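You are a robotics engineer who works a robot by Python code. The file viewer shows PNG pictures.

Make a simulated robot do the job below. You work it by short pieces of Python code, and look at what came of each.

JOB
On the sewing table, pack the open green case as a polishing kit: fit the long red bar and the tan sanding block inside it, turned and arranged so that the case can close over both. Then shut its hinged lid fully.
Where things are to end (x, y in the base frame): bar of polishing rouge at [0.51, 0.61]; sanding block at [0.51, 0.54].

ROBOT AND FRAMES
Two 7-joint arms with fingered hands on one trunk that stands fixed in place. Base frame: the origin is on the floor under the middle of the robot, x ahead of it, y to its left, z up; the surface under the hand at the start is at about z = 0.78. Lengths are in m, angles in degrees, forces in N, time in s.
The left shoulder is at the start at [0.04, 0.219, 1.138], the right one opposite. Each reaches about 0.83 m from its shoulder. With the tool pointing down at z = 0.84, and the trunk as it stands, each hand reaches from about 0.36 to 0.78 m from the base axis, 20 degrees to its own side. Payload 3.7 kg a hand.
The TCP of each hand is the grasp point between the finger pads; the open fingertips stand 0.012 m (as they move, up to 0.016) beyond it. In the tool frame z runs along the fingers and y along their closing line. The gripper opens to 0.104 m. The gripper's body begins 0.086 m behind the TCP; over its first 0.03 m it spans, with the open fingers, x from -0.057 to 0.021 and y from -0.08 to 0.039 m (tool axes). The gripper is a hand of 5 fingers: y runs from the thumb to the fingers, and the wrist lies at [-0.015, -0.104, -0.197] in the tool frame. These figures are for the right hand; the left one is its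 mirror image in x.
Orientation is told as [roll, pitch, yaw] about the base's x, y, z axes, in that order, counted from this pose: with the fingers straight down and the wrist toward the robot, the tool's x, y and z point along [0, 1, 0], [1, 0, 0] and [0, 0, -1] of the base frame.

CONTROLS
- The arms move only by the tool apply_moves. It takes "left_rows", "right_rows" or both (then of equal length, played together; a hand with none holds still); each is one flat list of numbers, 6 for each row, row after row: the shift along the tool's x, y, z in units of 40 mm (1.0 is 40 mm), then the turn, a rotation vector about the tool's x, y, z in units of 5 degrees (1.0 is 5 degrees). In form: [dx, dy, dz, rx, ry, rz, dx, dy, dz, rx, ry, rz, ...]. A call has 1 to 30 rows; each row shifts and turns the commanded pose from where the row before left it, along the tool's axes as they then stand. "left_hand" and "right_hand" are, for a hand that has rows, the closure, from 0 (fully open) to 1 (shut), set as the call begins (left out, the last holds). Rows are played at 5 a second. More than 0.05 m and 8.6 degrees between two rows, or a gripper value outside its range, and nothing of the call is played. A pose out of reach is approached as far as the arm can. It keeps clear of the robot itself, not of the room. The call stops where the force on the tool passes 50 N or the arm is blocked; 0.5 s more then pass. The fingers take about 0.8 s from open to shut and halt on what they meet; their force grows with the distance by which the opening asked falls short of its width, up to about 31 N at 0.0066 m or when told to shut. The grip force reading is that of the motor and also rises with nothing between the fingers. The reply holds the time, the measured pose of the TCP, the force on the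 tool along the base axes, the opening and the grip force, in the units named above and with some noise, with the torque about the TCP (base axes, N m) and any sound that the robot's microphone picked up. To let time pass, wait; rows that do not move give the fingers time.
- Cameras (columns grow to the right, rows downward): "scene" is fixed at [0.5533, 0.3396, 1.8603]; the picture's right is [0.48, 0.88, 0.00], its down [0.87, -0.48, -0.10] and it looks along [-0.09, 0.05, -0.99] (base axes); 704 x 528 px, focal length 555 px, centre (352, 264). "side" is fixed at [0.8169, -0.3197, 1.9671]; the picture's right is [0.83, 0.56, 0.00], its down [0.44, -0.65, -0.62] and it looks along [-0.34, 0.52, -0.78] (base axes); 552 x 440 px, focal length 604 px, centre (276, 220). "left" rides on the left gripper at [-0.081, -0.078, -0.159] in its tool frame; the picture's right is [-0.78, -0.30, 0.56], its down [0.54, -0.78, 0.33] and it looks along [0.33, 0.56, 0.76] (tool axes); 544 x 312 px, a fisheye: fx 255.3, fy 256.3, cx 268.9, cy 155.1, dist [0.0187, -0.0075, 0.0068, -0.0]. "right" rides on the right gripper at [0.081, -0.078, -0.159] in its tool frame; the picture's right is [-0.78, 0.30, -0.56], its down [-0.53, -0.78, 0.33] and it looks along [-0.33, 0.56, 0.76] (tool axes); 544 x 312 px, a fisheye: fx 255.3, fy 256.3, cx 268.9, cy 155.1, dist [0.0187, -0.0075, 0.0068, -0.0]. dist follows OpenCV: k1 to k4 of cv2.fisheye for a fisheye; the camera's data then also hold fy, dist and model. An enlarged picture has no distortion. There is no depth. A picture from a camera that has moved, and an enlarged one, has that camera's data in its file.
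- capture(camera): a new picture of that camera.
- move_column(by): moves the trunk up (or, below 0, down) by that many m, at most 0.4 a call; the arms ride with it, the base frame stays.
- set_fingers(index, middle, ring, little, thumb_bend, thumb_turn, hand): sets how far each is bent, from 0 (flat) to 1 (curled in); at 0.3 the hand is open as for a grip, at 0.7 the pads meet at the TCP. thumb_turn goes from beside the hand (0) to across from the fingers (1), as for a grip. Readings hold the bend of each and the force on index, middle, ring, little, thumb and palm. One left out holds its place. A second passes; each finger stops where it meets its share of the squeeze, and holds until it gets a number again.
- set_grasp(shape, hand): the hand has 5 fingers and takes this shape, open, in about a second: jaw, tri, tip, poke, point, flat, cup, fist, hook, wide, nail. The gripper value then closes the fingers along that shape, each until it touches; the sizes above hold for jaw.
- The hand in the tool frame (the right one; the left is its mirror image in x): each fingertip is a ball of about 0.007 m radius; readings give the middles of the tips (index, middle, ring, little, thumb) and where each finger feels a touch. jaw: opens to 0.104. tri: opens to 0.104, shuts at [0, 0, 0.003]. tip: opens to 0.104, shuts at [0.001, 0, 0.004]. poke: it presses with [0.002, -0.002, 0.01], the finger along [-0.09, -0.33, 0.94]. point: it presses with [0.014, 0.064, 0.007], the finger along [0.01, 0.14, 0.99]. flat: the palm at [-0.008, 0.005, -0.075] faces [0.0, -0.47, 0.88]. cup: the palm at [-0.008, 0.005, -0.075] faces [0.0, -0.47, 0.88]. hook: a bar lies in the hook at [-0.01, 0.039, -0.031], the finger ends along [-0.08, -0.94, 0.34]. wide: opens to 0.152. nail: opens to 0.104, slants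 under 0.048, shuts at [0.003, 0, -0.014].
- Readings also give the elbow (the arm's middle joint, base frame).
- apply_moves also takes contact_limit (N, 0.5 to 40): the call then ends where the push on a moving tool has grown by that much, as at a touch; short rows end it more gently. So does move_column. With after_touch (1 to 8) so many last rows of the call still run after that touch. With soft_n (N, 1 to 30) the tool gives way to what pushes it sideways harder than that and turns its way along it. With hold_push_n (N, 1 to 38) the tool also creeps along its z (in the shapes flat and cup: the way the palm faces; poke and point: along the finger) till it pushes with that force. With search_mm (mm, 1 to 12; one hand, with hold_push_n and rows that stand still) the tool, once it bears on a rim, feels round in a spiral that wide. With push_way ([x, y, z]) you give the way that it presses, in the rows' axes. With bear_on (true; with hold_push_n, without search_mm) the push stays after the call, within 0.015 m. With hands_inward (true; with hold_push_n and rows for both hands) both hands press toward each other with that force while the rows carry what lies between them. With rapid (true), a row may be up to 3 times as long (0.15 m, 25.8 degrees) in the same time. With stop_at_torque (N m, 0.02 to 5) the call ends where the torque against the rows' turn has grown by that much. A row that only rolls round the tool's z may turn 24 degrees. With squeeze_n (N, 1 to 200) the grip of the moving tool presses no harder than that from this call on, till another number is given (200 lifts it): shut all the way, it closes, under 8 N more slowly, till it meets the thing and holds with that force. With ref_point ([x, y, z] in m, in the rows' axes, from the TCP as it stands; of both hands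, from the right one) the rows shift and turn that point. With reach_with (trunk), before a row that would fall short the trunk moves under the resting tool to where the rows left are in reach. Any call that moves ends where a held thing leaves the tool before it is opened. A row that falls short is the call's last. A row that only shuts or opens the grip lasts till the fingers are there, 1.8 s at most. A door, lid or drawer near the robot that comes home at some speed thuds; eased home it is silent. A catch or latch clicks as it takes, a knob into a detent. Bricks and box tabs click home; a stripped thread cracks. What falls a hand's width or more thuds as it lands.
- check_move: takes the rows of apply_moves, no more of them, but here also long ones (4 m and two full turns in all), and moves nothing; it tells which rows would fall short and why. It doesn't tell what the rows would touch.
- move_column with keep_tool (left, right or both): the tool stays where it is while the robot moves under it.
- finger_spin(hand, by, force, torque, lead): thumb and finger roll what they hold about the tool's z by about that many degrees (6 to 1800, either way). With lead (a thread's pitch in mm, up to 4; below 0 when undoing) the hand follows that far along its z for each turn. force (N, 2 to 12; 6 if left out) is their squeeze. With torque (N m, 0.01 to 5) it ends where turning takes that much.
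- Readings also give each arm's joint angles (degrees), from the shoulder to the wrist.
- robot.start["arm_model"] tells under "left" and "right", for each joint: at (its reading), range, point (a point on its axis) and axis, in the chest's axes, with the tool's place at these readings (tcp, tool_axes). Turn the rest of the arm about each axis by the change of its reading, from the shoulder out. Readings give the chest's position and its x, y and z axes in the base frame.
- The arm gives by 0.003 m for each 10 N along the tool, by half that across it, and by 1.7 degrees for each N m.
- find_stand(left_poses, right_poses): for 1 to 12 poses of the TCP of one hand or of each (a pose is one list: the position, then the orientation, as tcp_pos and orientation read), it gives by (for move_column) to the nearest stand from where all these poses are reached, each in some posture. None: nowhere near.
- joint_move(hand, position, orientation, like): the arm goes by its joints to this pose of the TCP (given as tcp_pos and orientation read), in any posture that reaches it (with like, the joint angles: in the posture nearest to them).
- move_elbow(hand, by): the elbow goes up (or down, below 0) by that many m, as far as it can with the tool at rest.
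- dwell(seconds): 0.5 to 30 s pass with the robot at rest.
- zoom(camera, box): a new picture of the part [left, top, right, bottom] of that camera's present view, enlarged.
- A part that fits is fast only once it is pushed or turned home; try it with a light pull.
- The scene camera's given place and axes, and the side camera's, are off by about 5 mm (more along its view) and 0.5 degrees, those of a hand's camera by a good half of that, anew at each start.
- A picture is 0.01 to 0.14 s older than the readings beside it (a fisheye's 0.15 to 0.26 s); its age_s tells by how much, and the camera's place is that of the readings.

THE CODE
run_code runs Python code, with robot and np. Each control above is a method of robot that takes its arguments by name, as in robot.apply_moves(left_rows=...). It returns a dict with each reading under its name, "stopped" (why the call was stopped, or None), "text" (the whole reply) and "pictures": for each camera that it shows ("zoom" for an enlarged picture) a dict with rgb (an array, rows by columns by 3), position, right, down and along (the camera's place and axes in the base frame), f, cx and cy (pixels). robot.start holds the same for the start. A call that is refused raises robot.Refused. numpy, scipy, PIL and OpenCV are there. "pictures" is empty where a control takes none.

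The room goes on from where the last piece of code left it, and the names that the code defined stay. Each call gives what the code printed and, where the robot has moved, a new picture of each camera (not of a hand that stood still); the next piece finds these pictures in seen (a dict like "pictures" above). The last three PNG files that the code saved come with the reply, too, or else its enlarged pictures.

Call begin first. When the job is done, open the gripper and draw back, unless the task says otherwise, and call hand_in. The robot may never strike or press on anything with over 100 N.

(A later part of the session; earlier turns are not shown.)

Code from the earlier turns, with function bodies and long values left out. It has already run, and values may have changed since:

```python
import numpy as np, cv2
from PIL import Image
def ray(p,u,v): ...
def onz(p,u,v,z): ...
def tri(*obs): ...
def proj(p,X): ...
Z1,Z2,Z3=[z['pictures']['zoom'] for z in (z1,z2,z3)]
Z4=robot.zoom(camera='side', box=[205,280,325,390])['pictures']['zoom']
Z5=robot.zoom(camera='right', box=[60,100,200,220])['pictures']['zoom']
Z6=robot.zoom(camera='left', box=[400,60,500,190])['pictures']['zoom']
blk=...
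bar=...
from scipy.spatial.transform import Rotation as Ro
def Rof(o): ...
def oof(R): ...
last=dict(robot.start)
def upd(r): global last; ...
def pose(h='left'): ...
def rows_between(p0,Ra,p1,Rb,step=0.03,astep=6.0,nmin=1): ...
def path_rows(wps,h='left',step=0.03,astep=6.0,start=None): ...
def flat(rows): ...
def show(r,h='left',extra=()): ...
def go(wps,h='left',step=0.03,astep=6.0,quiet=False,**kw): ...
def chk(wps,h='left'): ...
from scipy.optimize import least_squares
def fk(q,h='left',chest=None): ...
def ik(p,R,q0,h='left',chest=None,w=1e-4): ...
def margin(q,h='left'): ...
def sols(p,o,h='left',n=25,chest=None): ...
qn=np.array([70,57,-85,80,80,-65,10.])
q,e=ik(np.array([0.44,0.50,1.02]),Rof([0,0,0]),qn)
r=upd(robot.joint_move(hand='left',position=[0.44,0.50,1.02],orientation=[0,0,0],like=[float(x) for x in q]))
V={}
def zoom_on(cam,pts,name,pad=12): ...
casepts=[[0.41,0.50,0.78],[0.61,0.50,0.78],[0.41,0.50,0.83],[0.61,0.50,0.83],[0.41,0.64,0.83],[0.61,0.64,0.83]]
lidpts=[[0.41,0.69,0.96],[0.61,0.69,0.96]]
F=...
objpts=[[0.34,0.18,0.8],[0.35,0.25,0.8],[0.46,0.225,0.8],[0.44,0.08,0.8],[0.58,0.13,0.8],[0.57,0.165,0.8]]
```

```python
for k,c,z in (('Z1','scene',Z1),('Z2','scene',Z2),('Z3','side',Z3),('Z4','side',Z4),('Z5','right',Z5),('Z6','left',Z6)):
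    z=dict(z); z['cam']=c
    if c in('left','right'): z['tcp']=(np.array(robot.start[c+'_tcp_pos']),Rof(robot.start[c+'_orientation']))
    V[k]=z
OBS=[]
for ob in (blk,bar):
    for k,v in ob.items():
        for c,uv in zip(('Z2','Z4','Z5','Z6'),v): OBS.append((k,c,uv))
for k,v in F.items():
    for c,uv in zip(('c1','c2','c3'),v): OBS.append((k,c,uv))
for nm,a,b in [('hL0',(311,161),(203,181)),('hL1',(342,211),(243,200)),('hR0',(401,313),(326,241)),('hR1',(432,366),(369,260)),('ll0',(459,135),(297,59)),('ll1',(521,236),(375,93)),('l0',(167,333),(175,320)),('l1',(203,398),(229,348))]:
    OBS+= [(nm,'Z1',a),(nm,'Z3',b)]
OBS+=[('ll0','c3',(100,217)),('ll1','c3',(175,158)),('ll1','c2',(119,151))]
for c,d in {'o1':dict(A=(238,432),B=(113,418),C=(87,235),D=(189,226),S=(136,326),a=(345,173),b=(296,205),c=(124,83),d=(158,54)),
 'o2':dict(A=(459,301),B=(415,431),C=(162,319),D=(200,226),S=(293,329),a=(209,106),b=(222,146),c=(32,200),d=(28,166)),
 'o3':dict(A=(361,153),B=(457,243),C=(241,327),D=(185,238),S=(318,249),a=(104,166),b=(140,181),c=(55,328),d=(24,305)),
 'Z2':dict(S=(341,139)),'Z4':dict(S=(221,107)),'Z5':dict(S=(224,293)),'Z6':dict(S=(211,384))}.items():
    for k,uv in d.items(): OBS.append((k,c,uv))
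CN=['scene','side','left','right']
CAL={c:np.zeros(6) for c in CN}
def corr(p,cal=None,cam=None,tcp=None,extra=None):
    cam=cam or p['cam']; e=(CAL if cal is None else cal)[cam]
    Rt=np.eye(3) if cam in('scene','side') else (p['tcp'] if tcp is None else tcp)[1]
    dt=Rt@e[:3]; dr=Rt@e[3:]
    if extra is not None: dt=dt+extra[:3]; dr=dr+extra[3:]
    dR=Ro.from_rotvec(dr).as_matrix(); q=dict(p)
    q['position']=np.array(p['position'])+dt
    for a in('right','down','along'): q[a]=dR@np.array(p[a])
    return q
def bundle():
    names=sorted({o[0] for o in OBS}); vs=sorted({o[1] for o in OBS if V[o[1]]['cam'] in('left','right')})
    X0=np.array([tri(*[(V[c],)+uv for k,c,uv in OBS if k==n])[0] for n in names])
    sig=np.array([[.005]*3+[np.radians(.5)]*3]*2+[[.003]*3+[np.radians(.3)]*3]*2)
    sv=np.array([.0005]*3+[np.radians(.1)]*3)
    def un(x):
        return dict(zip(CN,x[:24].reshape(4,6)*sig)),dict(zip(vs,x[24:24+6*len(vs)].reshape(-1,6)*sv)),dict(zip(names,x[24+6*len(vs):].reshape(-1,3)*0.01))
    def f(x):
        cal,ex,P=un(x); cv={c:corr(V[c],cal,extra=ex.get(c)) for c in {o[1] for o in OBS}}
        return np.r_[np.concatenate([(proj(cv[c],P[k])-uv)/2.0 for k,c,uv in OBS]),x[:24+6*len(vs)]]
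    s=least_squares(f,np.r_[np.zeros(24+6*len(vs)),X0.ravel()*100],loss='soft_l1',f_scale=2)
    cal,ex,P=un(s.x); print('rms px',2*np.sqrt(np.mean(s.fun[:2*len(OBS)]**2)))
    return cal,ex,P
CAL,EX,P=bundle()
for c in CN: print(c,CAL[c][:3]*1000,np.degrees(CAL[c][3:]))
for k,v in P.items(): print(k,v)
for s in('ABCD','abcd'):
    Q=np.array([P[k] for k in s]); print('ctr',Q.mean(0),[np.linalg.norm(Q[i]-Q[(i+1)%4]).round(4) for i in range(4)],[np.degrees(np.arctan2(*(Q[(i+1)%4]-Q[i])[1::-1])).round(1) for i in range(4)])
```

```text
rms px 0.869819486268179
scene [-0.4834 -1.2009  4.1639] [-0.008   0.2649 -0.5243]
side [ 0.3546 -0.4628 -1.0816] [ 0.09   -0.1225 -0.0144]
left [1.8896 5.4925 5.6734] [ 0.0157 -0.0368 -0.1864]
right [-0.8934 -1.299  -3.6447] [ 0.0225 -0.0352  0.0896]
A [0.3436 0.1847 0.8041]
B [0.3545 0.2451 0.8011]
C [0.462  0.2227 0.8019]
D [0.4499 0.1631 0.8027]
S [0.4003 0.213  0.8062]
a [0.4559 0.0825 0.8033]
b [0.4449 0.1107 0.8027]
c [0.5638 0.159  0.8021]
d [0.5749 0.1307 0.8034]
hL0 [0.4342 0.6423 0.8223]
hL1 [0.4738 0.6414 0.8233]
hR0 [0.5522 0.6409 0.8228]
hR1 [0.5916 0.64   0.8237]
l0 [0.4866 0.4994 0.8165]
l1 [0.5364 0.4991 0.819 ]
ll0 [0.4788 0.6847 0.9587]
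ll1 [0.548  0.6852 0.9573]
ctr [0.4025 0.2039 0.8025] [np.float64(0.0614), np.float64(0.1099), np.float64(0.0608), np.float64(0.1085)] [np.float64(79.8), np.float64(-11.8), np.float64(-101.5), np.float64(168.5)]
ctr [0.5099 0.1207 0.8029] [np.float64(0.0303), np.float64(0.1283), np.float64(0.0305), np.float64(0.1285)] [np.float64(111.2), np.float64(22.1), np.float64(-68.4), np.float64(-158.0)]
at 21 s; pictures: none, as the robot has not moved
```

```python
def projN(p,X):
    d=X-np.array(p['position']); c=np.stack([d@p['right'],d@p['down'],d@p['along']],-1)
    x=c[...,0]/c[...,2];y=c[...,1]/c[...,2]
    if p.get('model')=='fisheye':
        r=np.hypot(x,y)+1e-12;th=np.arctan(r);k=p['dist'];td=th*(1+k[0]*th**2+k[1]*th**4+k[2]*th**6+k[3]*th**8);x=x*td/r;y=y*td/r
    return np.stack([p['cx']+p['f']*x,p['cy']+p.get('fy',p['f'])*y],-1)
def rect(p,z,x0=0.39,x1=0.63,y0=0.47,y1=0.67,s=2500,grid=0.02):
    xs=x0+np.arange(int((x1-x0)*s))/s; ys=y1-np.arange(int((y1-y0)*s))/s
    X=np.stack(list(np.meshgrid(xs,ys))+[np.full((len(ys),len(xs)),z)],-1)
    uv=(projN(p,X)).astype(np.float32)
    im=cv2.remap(np.ascontiguousarray(p['rgb']),uv[...,0],uv[...,1],cv2.INTER_CUBIC); ov=im.copy()
    for x in np.arange(np.ceil(x0/grid)*grid,x1,grid):
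        u=int(round((x-x0)*s));cv2.line(ov,(u,0),(u,im.shape[0]),(255,255,255),1)
    for y in np.arange(np.ceil(y0/grid)*grid,y1,grid):
        v=int(round((y1-y)*s));cv2.line(ov,(0,v),(im.shape[1],v),(255,255,255),1)
    im=cv2.addWeighted(im,.7,ov,.3,0)
    for x in np.arange(np.ceil(x0/grid)*grid,x1,grid): cv2.putText(im,f'{x:.2f}',(int((x-x0)*s)-14,12),0,.38,(0,0,255),1)
    for y in np.arange(np.ceil(y0/grid)*grid,y1,grid): cv2.putText(im,f'{y:.2f}',(0,int((y1-y)*s)+4),0,.38,(0,0,255),1)
    return im
def cv_(k): return corr(V[k],extra=EX.get(k))
ims=[rect(cv_(k),0.823) for k in('Z1','Z3','c1','c3')]
Image.fromarray(np.vstack([np.hstack(ims[:2]),np.hstack(ims[2:])])).save('rect.png')
```

```text
at 21 s; pictures: rect.png
```

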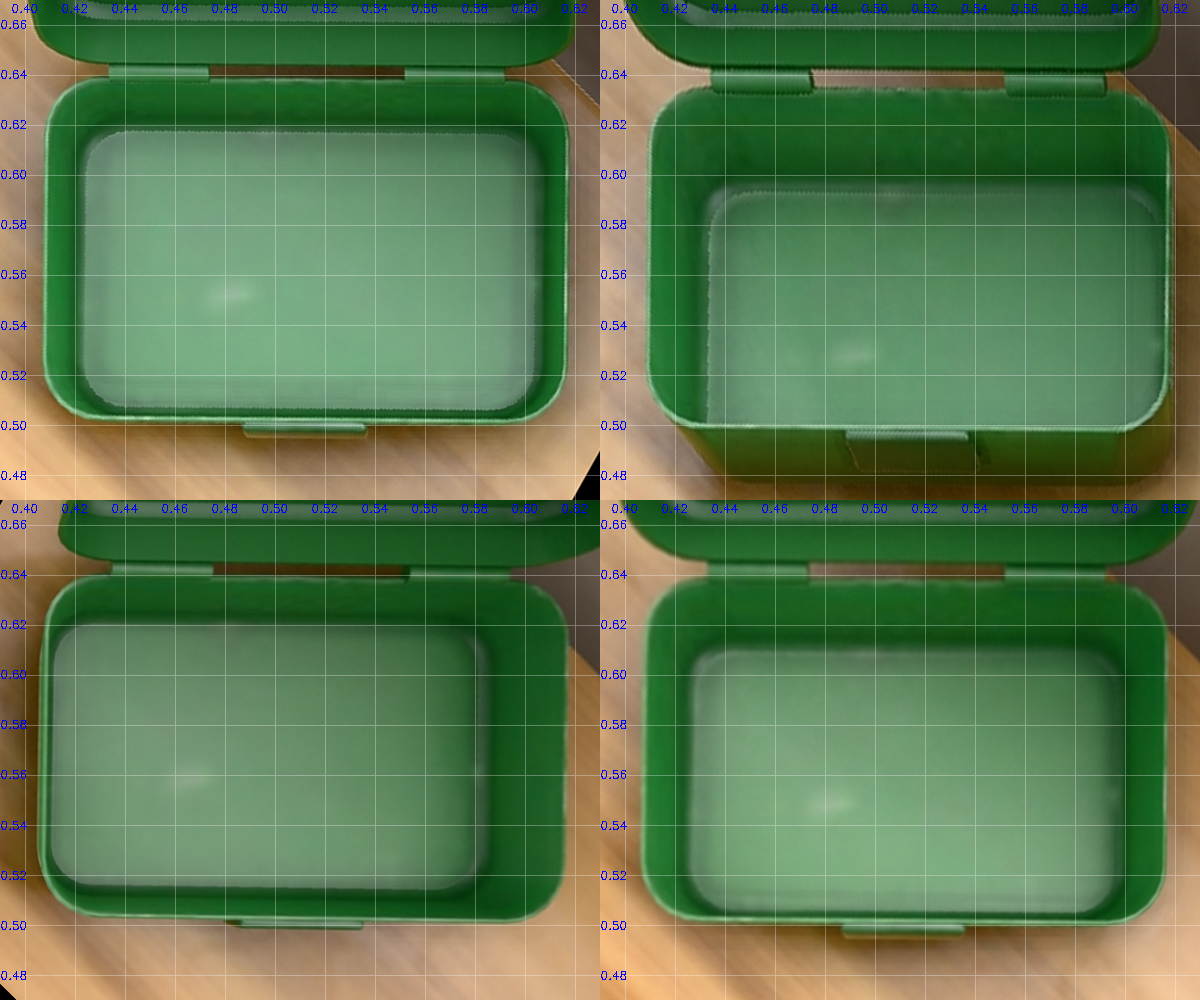

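```python
barc=np.array([0.5099,0.1207]); ybar=-68.0
Rb=Rof([0,0,ybar]); tp=np.r_[barc,0.86]-Rb[:,0]*0.003
chk([(tp,[0,0,ybar]),(np.r_[tp[:2],0.79],None)])
r=go([(np.r_[tp[:2],0.92],[0,0,ybar]),(tp,None)],left_hand=0.38); print(r['left_fingertips'],r['left_bend'],r['chest position'])
r=go([(np.r_[tp[:2],0.825],None)],step=0.012)
barpts=[P[k] for k in 'abcd']
z=zoom_on('left',barpts,'b1',pad=30)
z=zoom_on('side',barpts+[np.r_[barc,0.92]],'b1s',pad=20)
```

```text
every row is in reach
left fingertips at the last pose, as now bent (base frame): [[0.525, 0.064, 0.785], [0.541, 0.07, 0.785], [0.557, 0.075, 0.789], [0.57, 0.083, 0.808], [0.486, 0.175, 0.786]]
t 23.1 stop None | tcp_pos=[0.5089, 0.1203, 0.8597] orientation=[0.2, 0.1, -68.3] force=[0.0, -0.4, -0.3] gripper_width=0.0654 finger_force=0.1 joint angles=[75.6, 44.7, -83.0, 93.5, 94.2, -52.9, -25.2]
[[-0.0058, 0.0392, 0.0036], [0.0112, 0.0385, 0.0049], [0.0271, 0.0404, 0.0001], [0.0434, 0.0415, -0.0123], [0.0001, -0.0396, 0.0034]] [0.45, 0.45, 0.45, 0.45, 0.45, 0.99] [0.0005, -0.0009, 1.1309]
t 24.1 stop None | tcp_pos=[0.5065, 0.1193, 0.8227] orientation=[0.2, 0.2, -68.3] force=[0.8, 0.6, -0.3] gripper_width=0.0654 finger_force=0.0 joint angles=[71.1, 43.6, -84.1, 91.4, 92.0, -49.0, -27.3]
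at 24 s; pictures: scene, left, side, 042_zoom.png, 044_zoom.png
```

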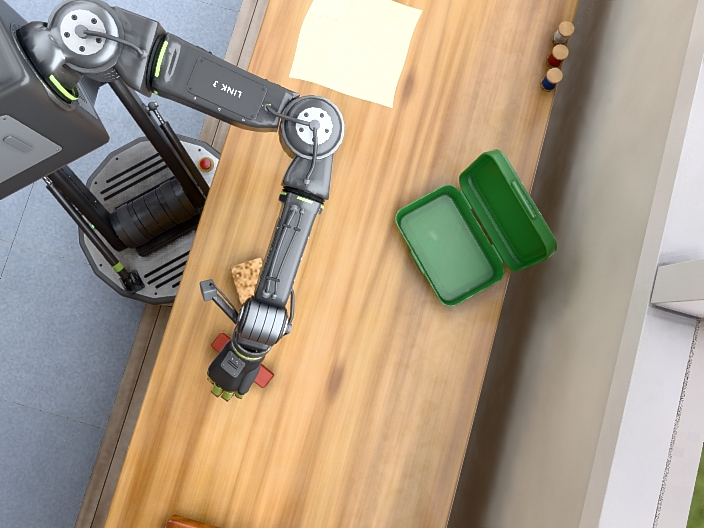

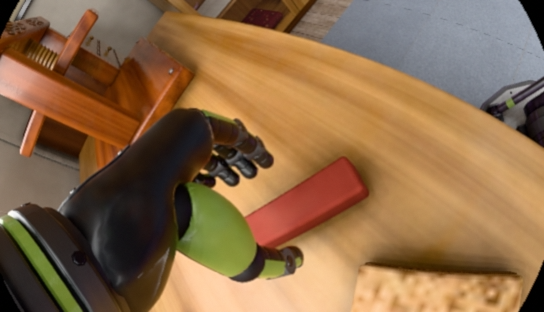

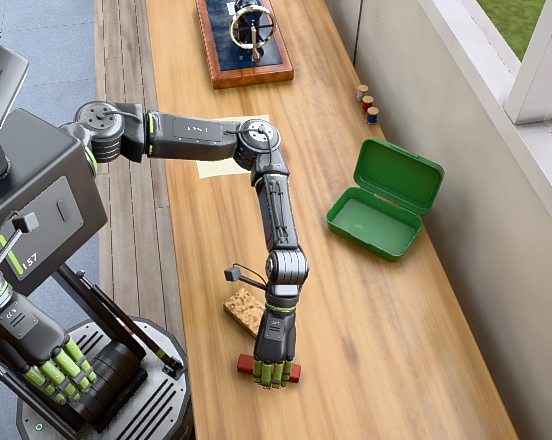

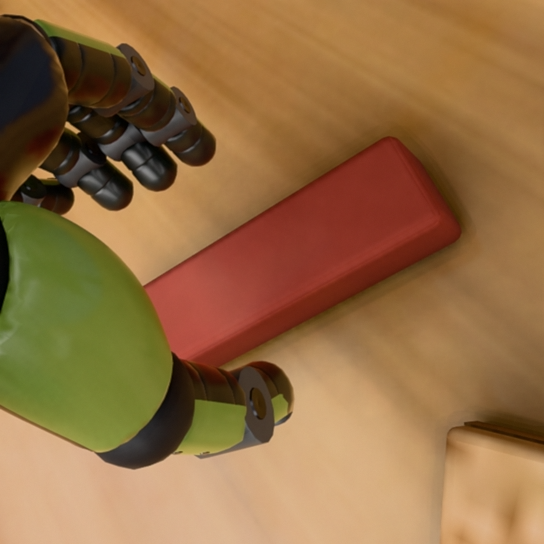

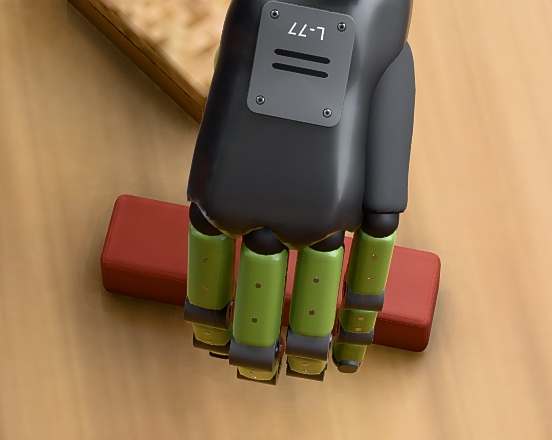

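```python
def tips(h='left'):
    p,R=pose(h); return np.array(last[h+'_fingertips'])@R.T+p
def overlay(p,pts,name=None,col=(0,255,255)):
    im=np.ascontiguousarray(p['rgb']).copy()
    for X in pts:
        u,v=proj(p,X); cv2.circle(im,(int(round(u)),int(round(v))),3,col,1)
    if name: Image.fromarray(im).save(name)
    return im
overlay(corr(V['b1']),list(tips())+barpts+[P['C'],P['B']],'ov.png')
r=go([(np.r_[tp[:2],0.802],[0,0,ybar])],step=0.01,contact_limit=4)
r=go([(np.r_[tp[:2],0.784],[0,0,ybar])],step=0.002,contact_limit=3)
print(r['text'])
print(tips())
```

```text
t 25.4 stop None | tcp_pos=[0.5069, 0.1202, 0.8029] orientation=[0.2, 0.2, -67.8] force=[0.6, -0.2, -0.4] gripper_width=0.0654 finger_force=0.0 joint angles=[69.0, 42.9, -84.4, 89.8, 91.0, -47.2, -28.1]
t 27.5 stop stopped in row 8 (left hand): the force on the tool changed by as much as was asked; the commanded pose now lies on the row's line, as far along as the tool got | tcp_pos=[0.507, 0.1185, 0.7922] orientation=[0.0, -0.3, -67.9] force=[0.4, -0.1, 0.4] gripper_width=0.0656 finger_force=0.0 joint angles=[67.5, 42.5, -84.2, 88.7, 91.1, -46.1, -29.5]
time_s: 27.5
left_tcp_pos: [0.507, 0.1185, 0.7922]
left_orientation: [0.0, -0.3, -67.9]
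left_force: [0.4, -0.1, 0.4]
left_moment: [0.01, 0.01, -0.02]
left_gripper_width: 0.0656
left_finger_force: 0.0
left_shape: jaw
left_bend: [0.45, 0.45, 0.45, 0.45, 0.45, 0.99]
left_finger forces: [0.1, 0.3, 0.1, 0.0, 0.5, 0.1]
left_fingertips: [[-0.0058, 0.0392, 0.0036], [0.0112, 0.0385, 0.0049], [0.0271, 0.0404, 0.0001], [0.0434, 0.0415, -0.0123], [0.0001, -0.0396, 0.0034]]
left_touch: [-, [0.007, 0.0395, 0.0122], -, -, [-0.0043, -0.0448, 0.0118]]
left_joint angles: [67.5, 42.5, -84.2, 88.7, 91.1, -46.1, -29.5]
left_elbow: [0.2695, 0.421, 1.0468]
right_tcp_pos: [0.3414, -0.1702, 1.1493]
right_orientation: [0.0, 0.1, 0.0]
right_force: [-0.4, -0.5, -0.4]
right_moment: [-0.03, 0.02, -0.03]
right_gripper_width: 0.1037
right_finger_force: 0.0
right_shape: jaw
right_bend: [0.3, 0.3, 0.3, 0.3, 0.3, 0.97]
right_finger forces: [0.0, 0.0, 0.1, 0.1, 0.0, 0.0]
right_fingertips: [[0.0062, 0.0587, 0.0027], [-0.011, 0.0588, 0.0037], [-0.0283, 0.0587, 0.0001], [-0.0438, 0.0564, -0.0195], [0.0001, -0.0595, 0.0025]]
right_joint angles: [140.3, 54.5, -93.3, 131.3, -79.3, 90.6, -103.4]
right_elbow: [0.1707, -0.4673, 1.2906]
left joints allow a turn about the tool's z of: [140.0, -190.0]
trunk travel left (down, up): [-0.375, 0.097]
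chest position: [0.0021, -0.0002, 1.1364]
chest axes: [[1.0, 0.0, -0.0016], [0.0, 1.0, 0.0001], [0.0016, -0.0001, 1.0]]
stopped in row 8 (left hand): the force on the tool changed by as much as was asked; the commanded pose now lies on the row's line, as far along as the tool got
[[0.5164 0.08   0.7888]
 [0.5319 0.087  0.7875]
 [0.5473 0.0913 0.7923]
 [0.5628 0.0964 0.8047]
 [0.4922 0.1552 0.7886]]
at 28 s; pictures: scene, left, side, ov.png
```

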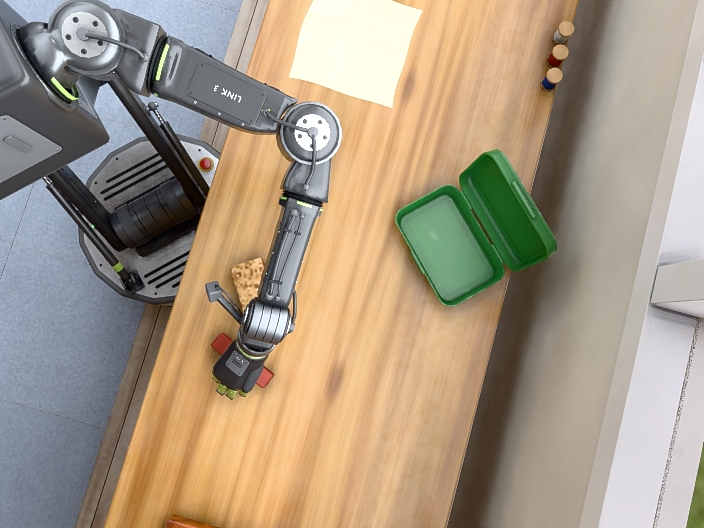

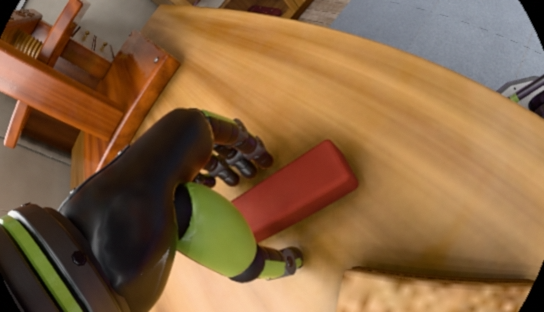

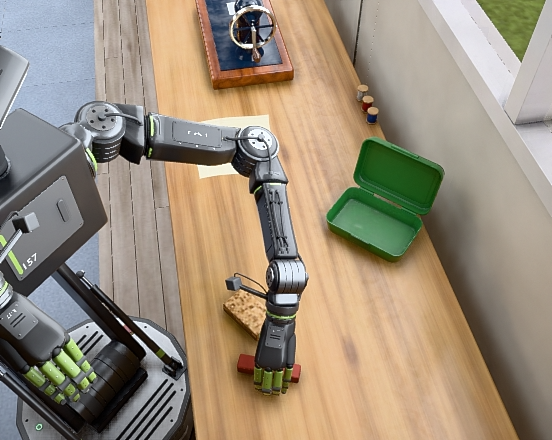

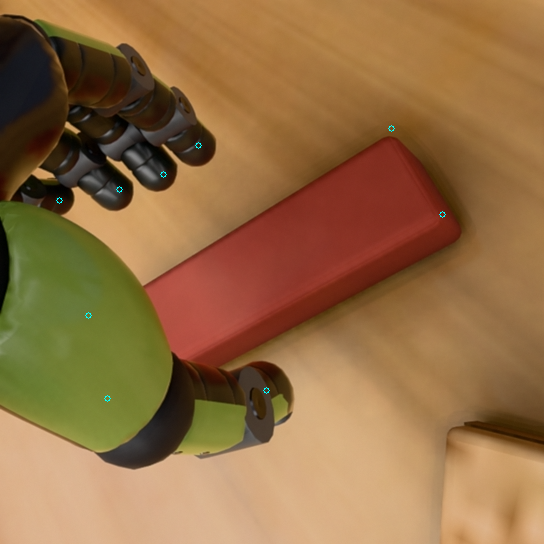

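```python
r=go([(np.r_[tp[:2],0.7962],[0,0,ybar])],step=0.003)
Z6r=[0]*6
r=upd(robot.apply_moves(left_rows=Z6r*6,left_hand=1.0,squeeze_n=15)); show(r,extra=('finger forces','fingertips','bend','touch'))
p_grip=pose()
r=go([(p_grip[0]+[0,0,0.03],None)],step=0.008)
r=upd(robot.dwell(seconds=1)); show(r,extra=('finger forces','fingertips','bend','touch','moment'))
z=zoom_on('left',[q+[0,0,0.025] for q in barpts],'b2',pad=30)
z=zoom_on('side',barpts+[np.r_[barc,0.92]],'b2s',pad=20)
```

```text
t 28.2 stop None | tcp_pos=[0.5069, 0.1188, 0.7962] orientation=[0.0, -0.3, -67.9] force=[0.5, -0.3, -0.1] gripper_width=0.0656 finger_force=0.0 joint angles=[67.8, 42.8, -84.0, 89.2, 91.2, -46.5, -29.2]
t 31.2 stop None | tcp_pos=[0.507, 0.1186, 0.7963] orientation=[0.0, -0.4, -68.0] force=[0.1, -0.1, 0.4] gripper_width=0.0248 finger_force=15.2 joint angles=[67.8, 42.8, -84.0, 89.2, 91.3, -46.5, -29.4] finger forces=[8.0, 3.2, 2.5, 0.7, 14.3, 0.0] fingertips=[[-0.0062, 0.0189, 0.0038], [0.0104, 0.018, 0.0038], [0.0268, 0.0174, 0.0006], [0.0422, 0.0158, -0.012], [-0.0012, -0.0225, 0.0033]] bend=[0.61, 0.62, 0.63, 0.65, 0.58, 1.0] touch=[[-0.0061, 0.0134, 0.0038], [0.0118, 0.0123, 0.004], [0.027, 0.0112, 0.0012], [0.0416, 0.0115, -0.0127], [-0.0008, -0.0173, 0.003]]
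t 32.5 stop None | tcp_pos=[0.5085, 0.1202, 0.8265] orientation=[-0.1, -0.2, -67.9] force=[0.2, 0.0, -1.5] gripper_width=0.0247 finger_force=14.9 joint angles=[70.4, 43.9, -82.6, 91.6, 91.8, -49.6, -27.1]
t 33.5 stop None | tcp_pos=[0.5084, 0.1203, 0.8261] orientation=[-0.1, -0.2, -67.9] force=[-0.2, -0.1, -2.1] gripper_width=0.0243 finger_force=14.7 joint angles=[70.4, 43.9, -82.6, 91.5, 91.8, -49.6, -27.1] finger forces=[7.7, 3.6, 2.2, 1.4, 14.9, 0.1] fingertips=[[-0.0064, 0.0182, 0.0038], [0.0101, 0.0179, 0.0039], [0.0268, 0.0174, 0.0006], [0.043, 0.0141, -0.013], [-0.0012, -0.0225, 0.0033]] bend=[0.61, 0.62, 0.63, 0.66, 0.58, 1.0] touch=[[-0.0062, 0.0139, 0.0033], [0.0101, 0.0131, 0.0033], [0.0274, 0.0112, 0.0011], [0.0415, 0.01, -0.0117], [-0.0005, -0.0181, 0.0034]] moment=[0.03, 0.0, -0.01]
at 33 s; pictures: scene, left, side, 054_zoom.png, 056_zoom.png
```

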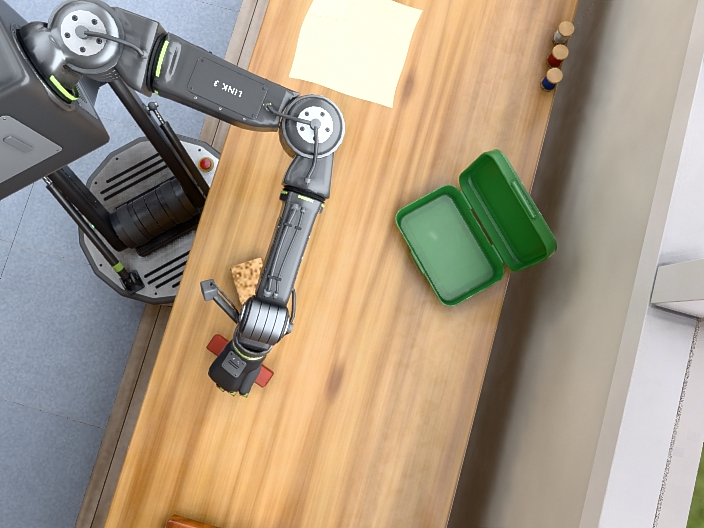

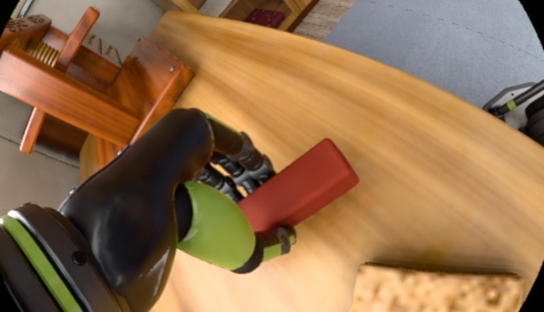

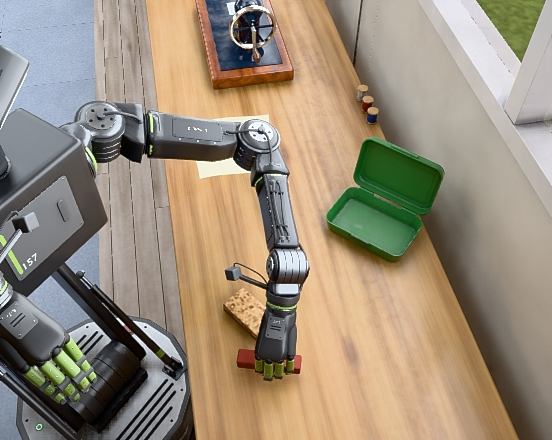

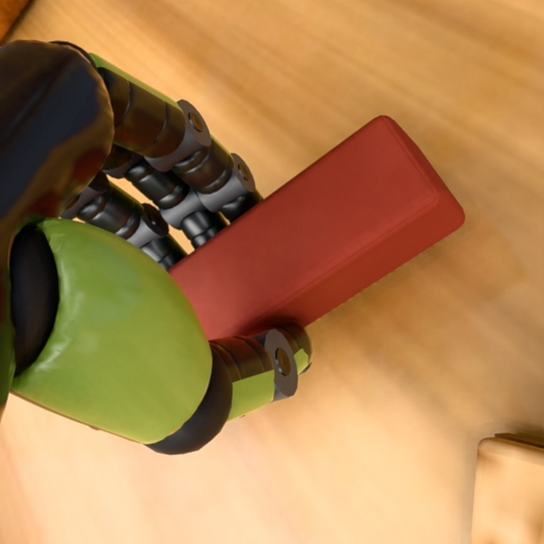

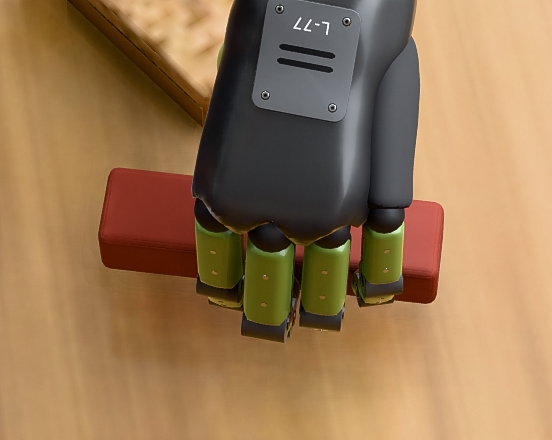

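```python
w=[([0.51,0.125,0.89],None),([0.54,0.30,0.89],[0,0,-15]),([0.54,0.40,0.88],[0,0,30])]
w2=[([0.52,0.50,0.875],[0,0,60]),([0.515,0.565,0.87],[0,0,89.4]),([0.515,0.575,0.80],None)]
rows=path_rows(w+w2,step=0.05,astep=15); print(len(rows)); print(robot.check_move(left_rows=flat(rows))['text'])
r=go(w,step=0.02,astep=5); print(r['left_finger forces'],r['left_fingertips'])
p,R=pose()
z=zoom_on('side',[p+R@np.array(v) for v in ([0,0.09,0.02],[0,-0.09,0.02],[0,0.08,-0.1],[0,-0.09,-0.1],[-0.07,0,0.02])],'b3s',pad=8)
z=zoom_on('scene',[p+R@np.array(v) for v in ([0,0.09,0.02],[0,-0.09,0.02],[0,0.08,-0.1],[0,-0.09,-0.1],[-0.07,0,0.02],[0.07,0,0.02])],'b3t',pad=8)
```

```text
16
every row is in reach
left fingertips at the last pose, as now bent (base frame): [[0.521, 0.592, 0.797], [0.505, 0.593, 0.797], [0.488, 0.592, 0.8], [0.472, 0.59, 0.814], [0.515, 0.551, 0.798]]
t 39.2 stop None | tcp_pos=[0.541, 0.3993, 0.8799] orientation=[0.1, -0.2, 30.2] force=[0.2, 0.1, -2.2] gripper_width=0.0241 finger_force=14.5 joint angles=[74.4, 65.6, -81.1, 98.6, 47.9, -70.6, 70.4]
[7.6, 3.4, 1.6, 1.3, 13.9, 0.1] [[-0.0064, 0.0182, 0.0038], [0.0112, 0.0191, 0.0037], [0.0274, 0.0173, 0.0], [0.0435, 0.0162, -0.0123], [0.0, -0.0244, 0.0021]]
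at 39 s; pictures: scene, left, side, 061_zoom.png, 063_zoom.png
```

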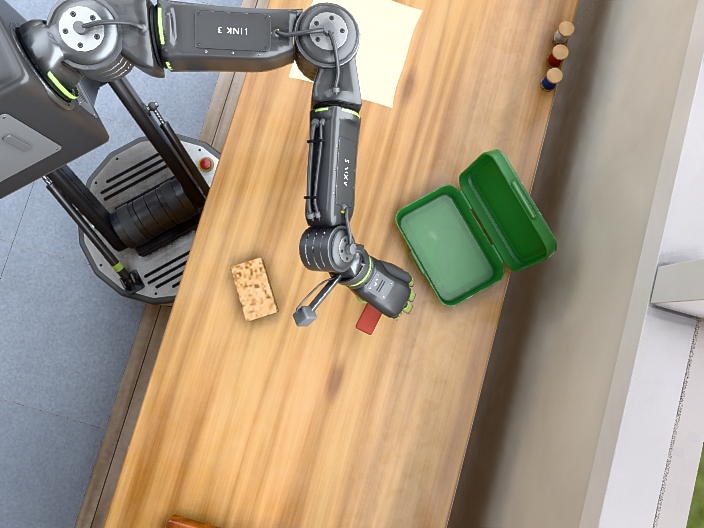

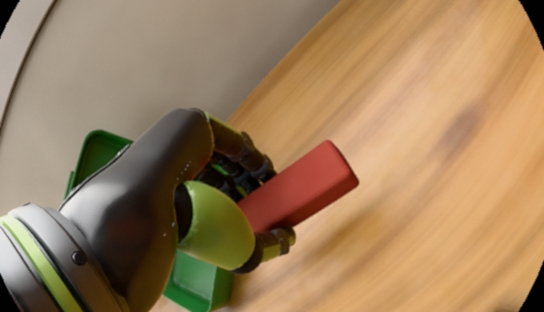

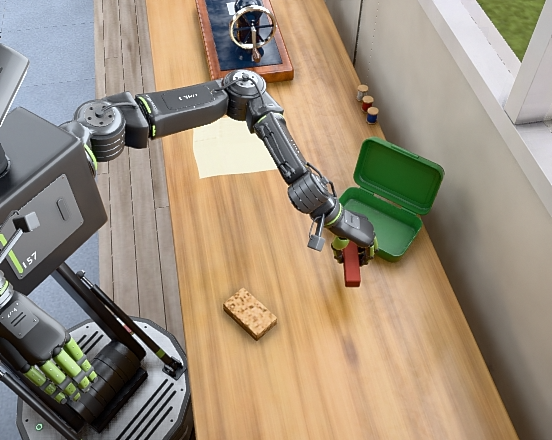

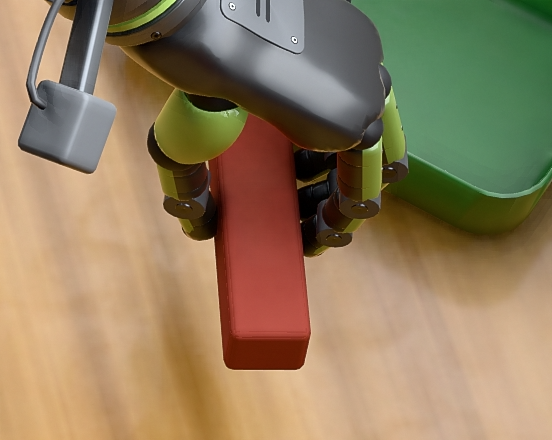

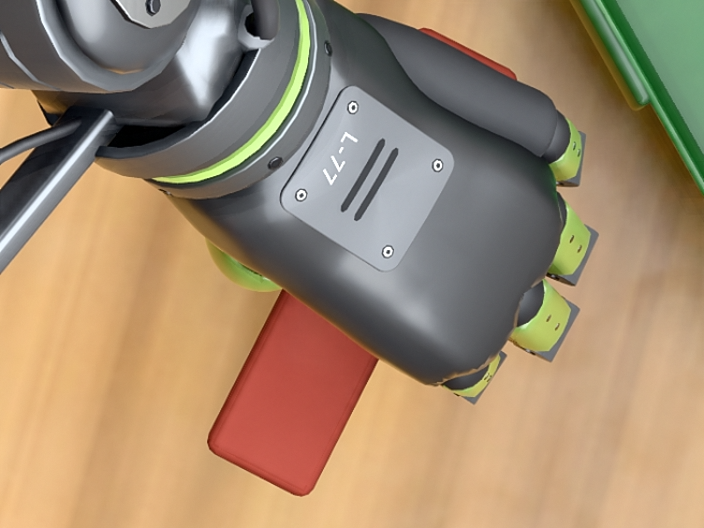

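```python
r=go([([0.53,0.47,0.875],[0,0,62]),([0.512,0.555,0.86],[0,0,89.4])],step=0.015,astep=4); print(r['left_finger forces'],r['left_fingertips'])
p,R=pose()
zl=zoom_on('left',casepts,'b4',pad=8)
zs=zoom_on('scene',casepts+[p],'b4t',pad=20)
zd=zoom_on('side',casepts+[p],'b4s',pad=20)
ims=[rect(corr(z),p[2]+0.0077) for z in (zl,zs,zd)]+[rect(corr(zl),0.82)]
Image.fromarray(np.vstack([np.hstack(ims[:2]),np.hstack(ims[2:])])).save('rect.png')
```

```text
t 42.8 stop None | tcp_pos=[0.5118, 0.5545, 0.861] orientation=[0.1, 0.2, 89.0] force=[-1.2, -1.0, -2.2] gripper_width=0.0239 finger_force=15.1 joint angles=[74.2, 61.3, -80.3, 73.1, 47.7, -91.2, 102.1]
[7.6, 3.7, 1.5, 1.2, 13.8, 0.0] [[-0.0064, 0.0182, 0.0038], [0.0112, 0.0191, 0.0037], [0.0274, 0.0173, 0.0], [0.0435, 0.0162, -0.0123], [-0.0012, -0.0243, 0.0032]]
at 43 s; pictures: scene, left, side, rect.png
```

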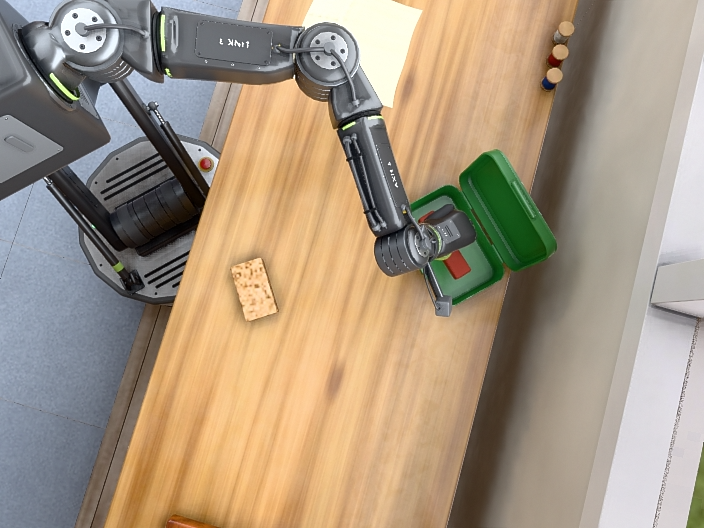

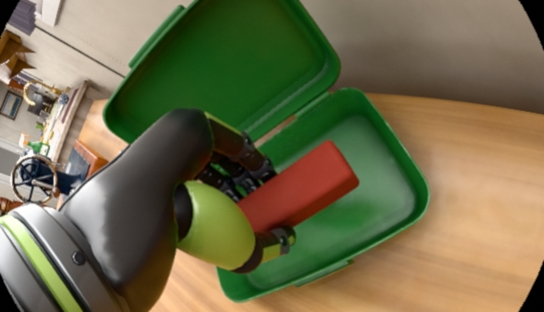

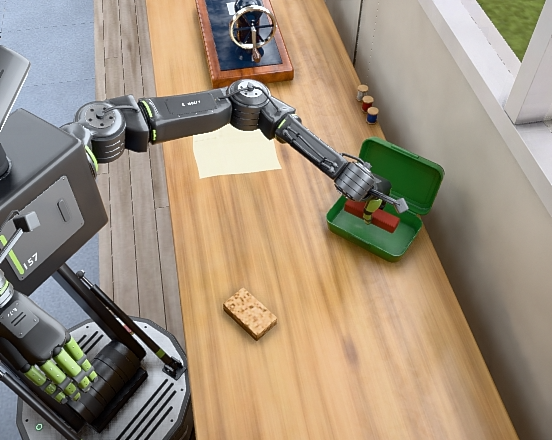

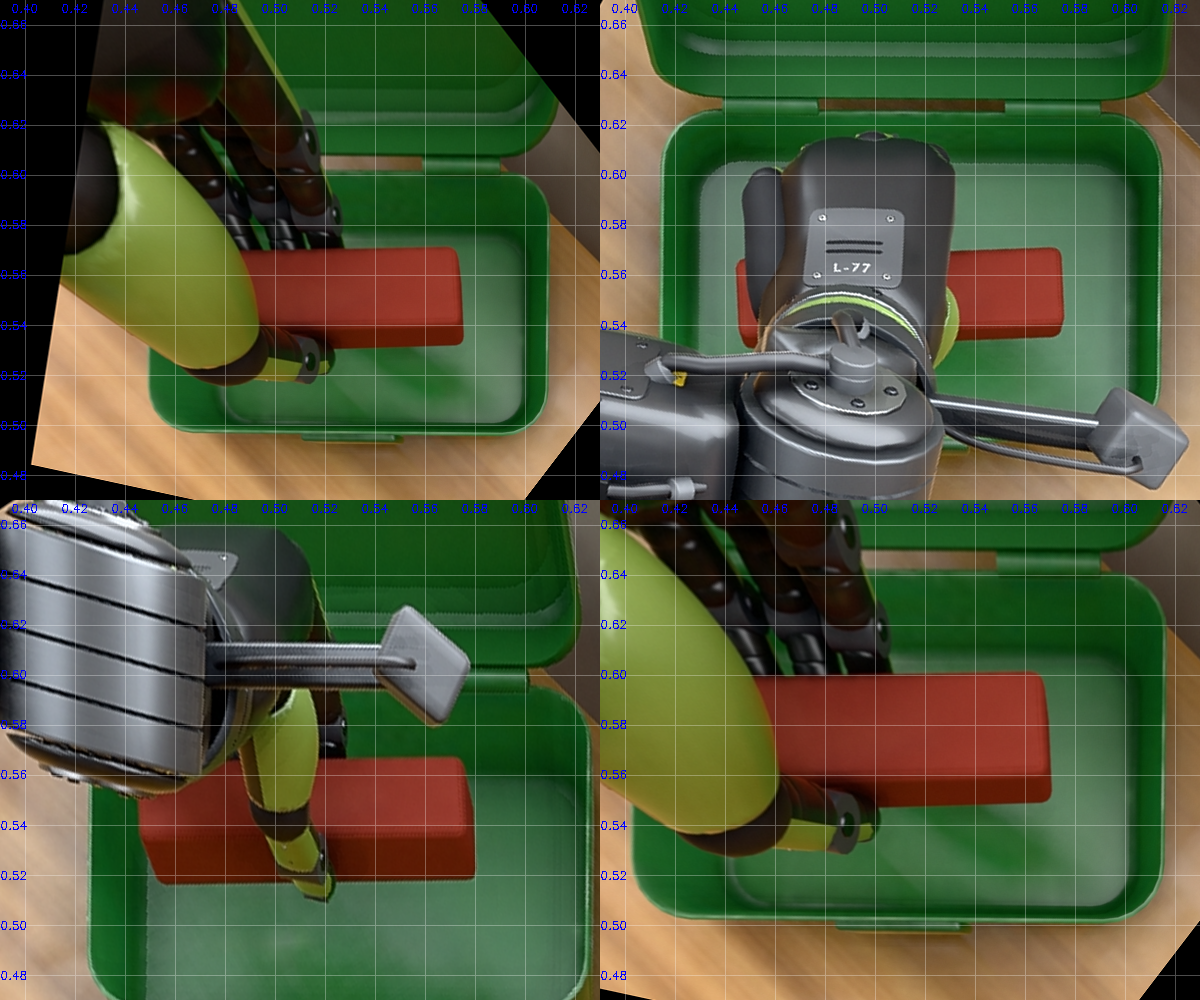

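```python
r=go([([0.5135,0.570,0.845],[0,0,86.7])],step=0.008)
r=go([([0.5135,0.570,0.810],[0,0,86.7])],step=0.006,contact_limit=3)
if not r['stopped']:
    r=go([([0.5135,0.570,0.794],[0,0,86.7])],step=0.0015,contact_limit=3)
r=upd(robot.dwell(seconds=0.6)); show(r,extra=('finger forces','touch','moment'))
zl=zoom_on('left',casepts,'b5',pad=8)
zd=zoom_on('side',casepts+[pose()[0]],'b5s',pad=20)
```

```text
t 43.9 stop None | tcp_pos=[0.5143, 0.572, 0.8456] orientation=[0.0, -0.3, 86.8] force=[-0.8, 1.0, -1.8] gripper_width=0.0239 finger_force=15.2 joint angles=[72.4, 61.5, -80.5, 70.4, 46.9, -86.5, 99.5]
t 45.7 stop None | tcp_pos=[0.5127, 0.5675, 0.8089] orientation=[-0.3, -0.1, 86.9] force=[-0.2, 0.0, -1.4] gripper_width=0.0248 finger_force=14.7 joint angles=[68.4, 60.1, -80.6, 68.3, 46.2, -82.6, 101.9]
t 48.1 stop stopped in row 10 (left hand): the force on the tool changed by as much as was asked; the commanded pose now lies on the row's line, as far along as the tool got | tcp_pos=[0.5149, 0.5701, 0.7996] orientation=[0.4, 0.4, 86.3] force=[-0.9, 0.7, 0.1] gripper_width=0.0248 finger_force=15.0 joint angles=[68.3, 59.0, -82.1, 65.8, 47.0, -80.5, 101.0]
t 48.7 stop None | tcp_pos=[0.5151, 0.5701, 0.7996] orientation=[0.4, 0.3, 86.3] force=[-0.7, 0.3, -0.6] gripper_width=0.0247 finger_force=15.0 joint angles=[68.3, 58.9, -82.1, 65.7, 47.0, -80.6, 101.0] finger forces=[8.9, 3.4, 1.2, 1.1, 14.3, 0.0] touch=[[-0.0067, 0.0145, 0.0037], [0.0106, 0.013, 0.0038], [0.0268, 0.0121, 0.0], [0.0429, 0.011, -0.0117], [-0.0003, -0.0189, 0.003]] moment=[-0.02, -0.03, -0.02]
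at 49 s; pictures: scene, left, side, 078_zoom.png, 080_zoom.png
```

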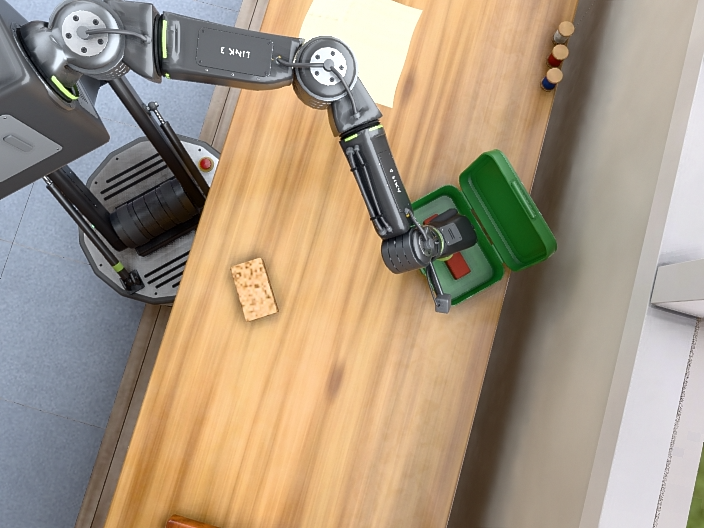

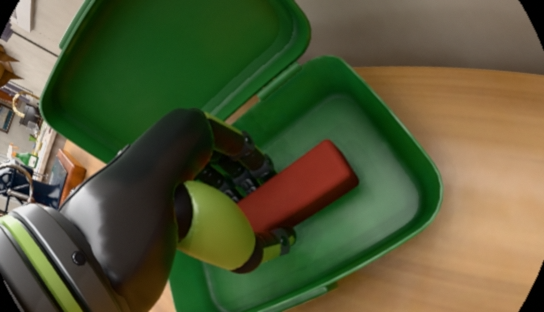

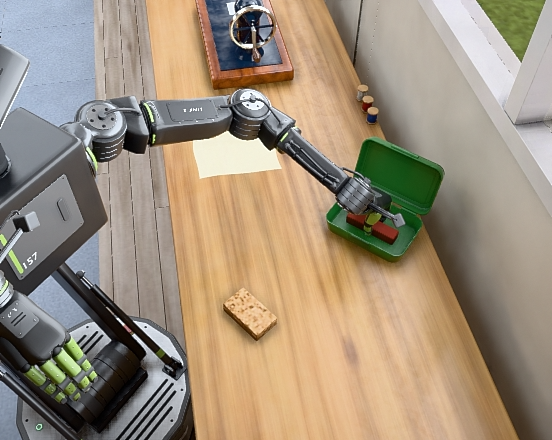

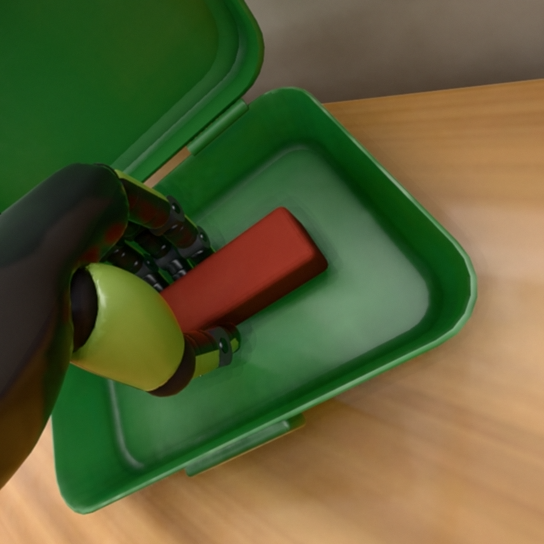

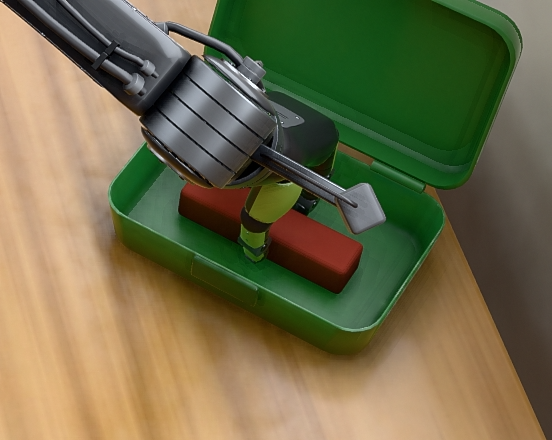

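```python
r=upd(robot.apply_moves(left_rows=Z6r*4,left_hand=0.57)); show(r,extra=('finger forces','fingertips'))
p,R=pose()
r=go([(p+[0,0,0.03],None)],step=0.006,contact_limit=4)
r=go([([0.515,0.555,0.865],None)],step=0.012)
rows=path_rows([([0.520,0.478,0.86],[0,0,89.4]),([0.520,0.478,0.80],None),([0.520,0.53,0.80],None)],step=0.03,astep=15); print(robot.check_move(left_rows=flat(rows))['text'])
for y,z in((0.478,0.86),(0.478,0.80)):
    print(ik(np.array([0.52,y,z]),Rof([0,0,89.4]),np.array(last['left_joint angles'])))
zl=zoom_on('left',casepts,'b6',pad=8)
Image.fromarray(rect(corr(zl),0.807)).save('rect.png')
```

```text
t 50.5 stop None | tcp_pos=[0.5147, 0.5699, 0.7991] orientation=[0.4, 0.3, 86.3] force=[1.2, -0.7, 0.1] gripper_width=0.0449 finger_force=0.0 joint angles=[68.2, 58.9, -82.1, 65.8, 47.0, -80.6, 101.0] finger forces=[0.0, 0.1, 0.1, 0.1, 0.1, 0.0] fingertips=[[-0.0056, 0.0292, 0.0046], [0.0111, 0.0307, 0.0039], [0.0282, 0.0296, -0.0004], [0.0425, 0.0315, -0.0123], [-0.0002, -0.03, 0.0029]]
t 52.1 stop None | tcp_pos=[0.5148, 0.5701, 0.8289] orientation=[0.4, 0.2, 86.4] force=[0.3, -0.5, -0.2] gripper_width=0.0449 finger_force=0.1 joint angles=[70.7, 60.7, -80.7, 68.6, 47.2, -84.3, 99.3]
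t 53.4 stop None | tcp_pos=[0.5129, 0.555, 0.8657] orientation=[0.4, 0.2, 86.2] force=[0.1, 0.2, 0.4] gripper_width=0.0449 finger_force=0.1 joint angles=[73.6, 61.7, -79.0, 73.4, 47.3, -90.4, 99.3]
every row is in reach
left fingertips at the last pose, as now bent (base frame): [[0.527, 0.56, 0.796], [0.51, 0.56, 0.796], [0.493, 0.56, 0.8], [0.479, 0.562, 0.812], [0.521, 0.5, 0.797]]
(array([ 73.829 ,  55.9454, -80.4913,  79.3674,  47.6979, -98.6681,
       111.5038]), np.float64(8.19202712788072e-08))
(array([ 68.5396,  53.4817, -82.8044,  74.9594,  46.16  , -91.75  ,
       114.6831]), np.float64(1.1045880333583846e-07))
at 53 s; pictures: scene, left, side, rect.png
```

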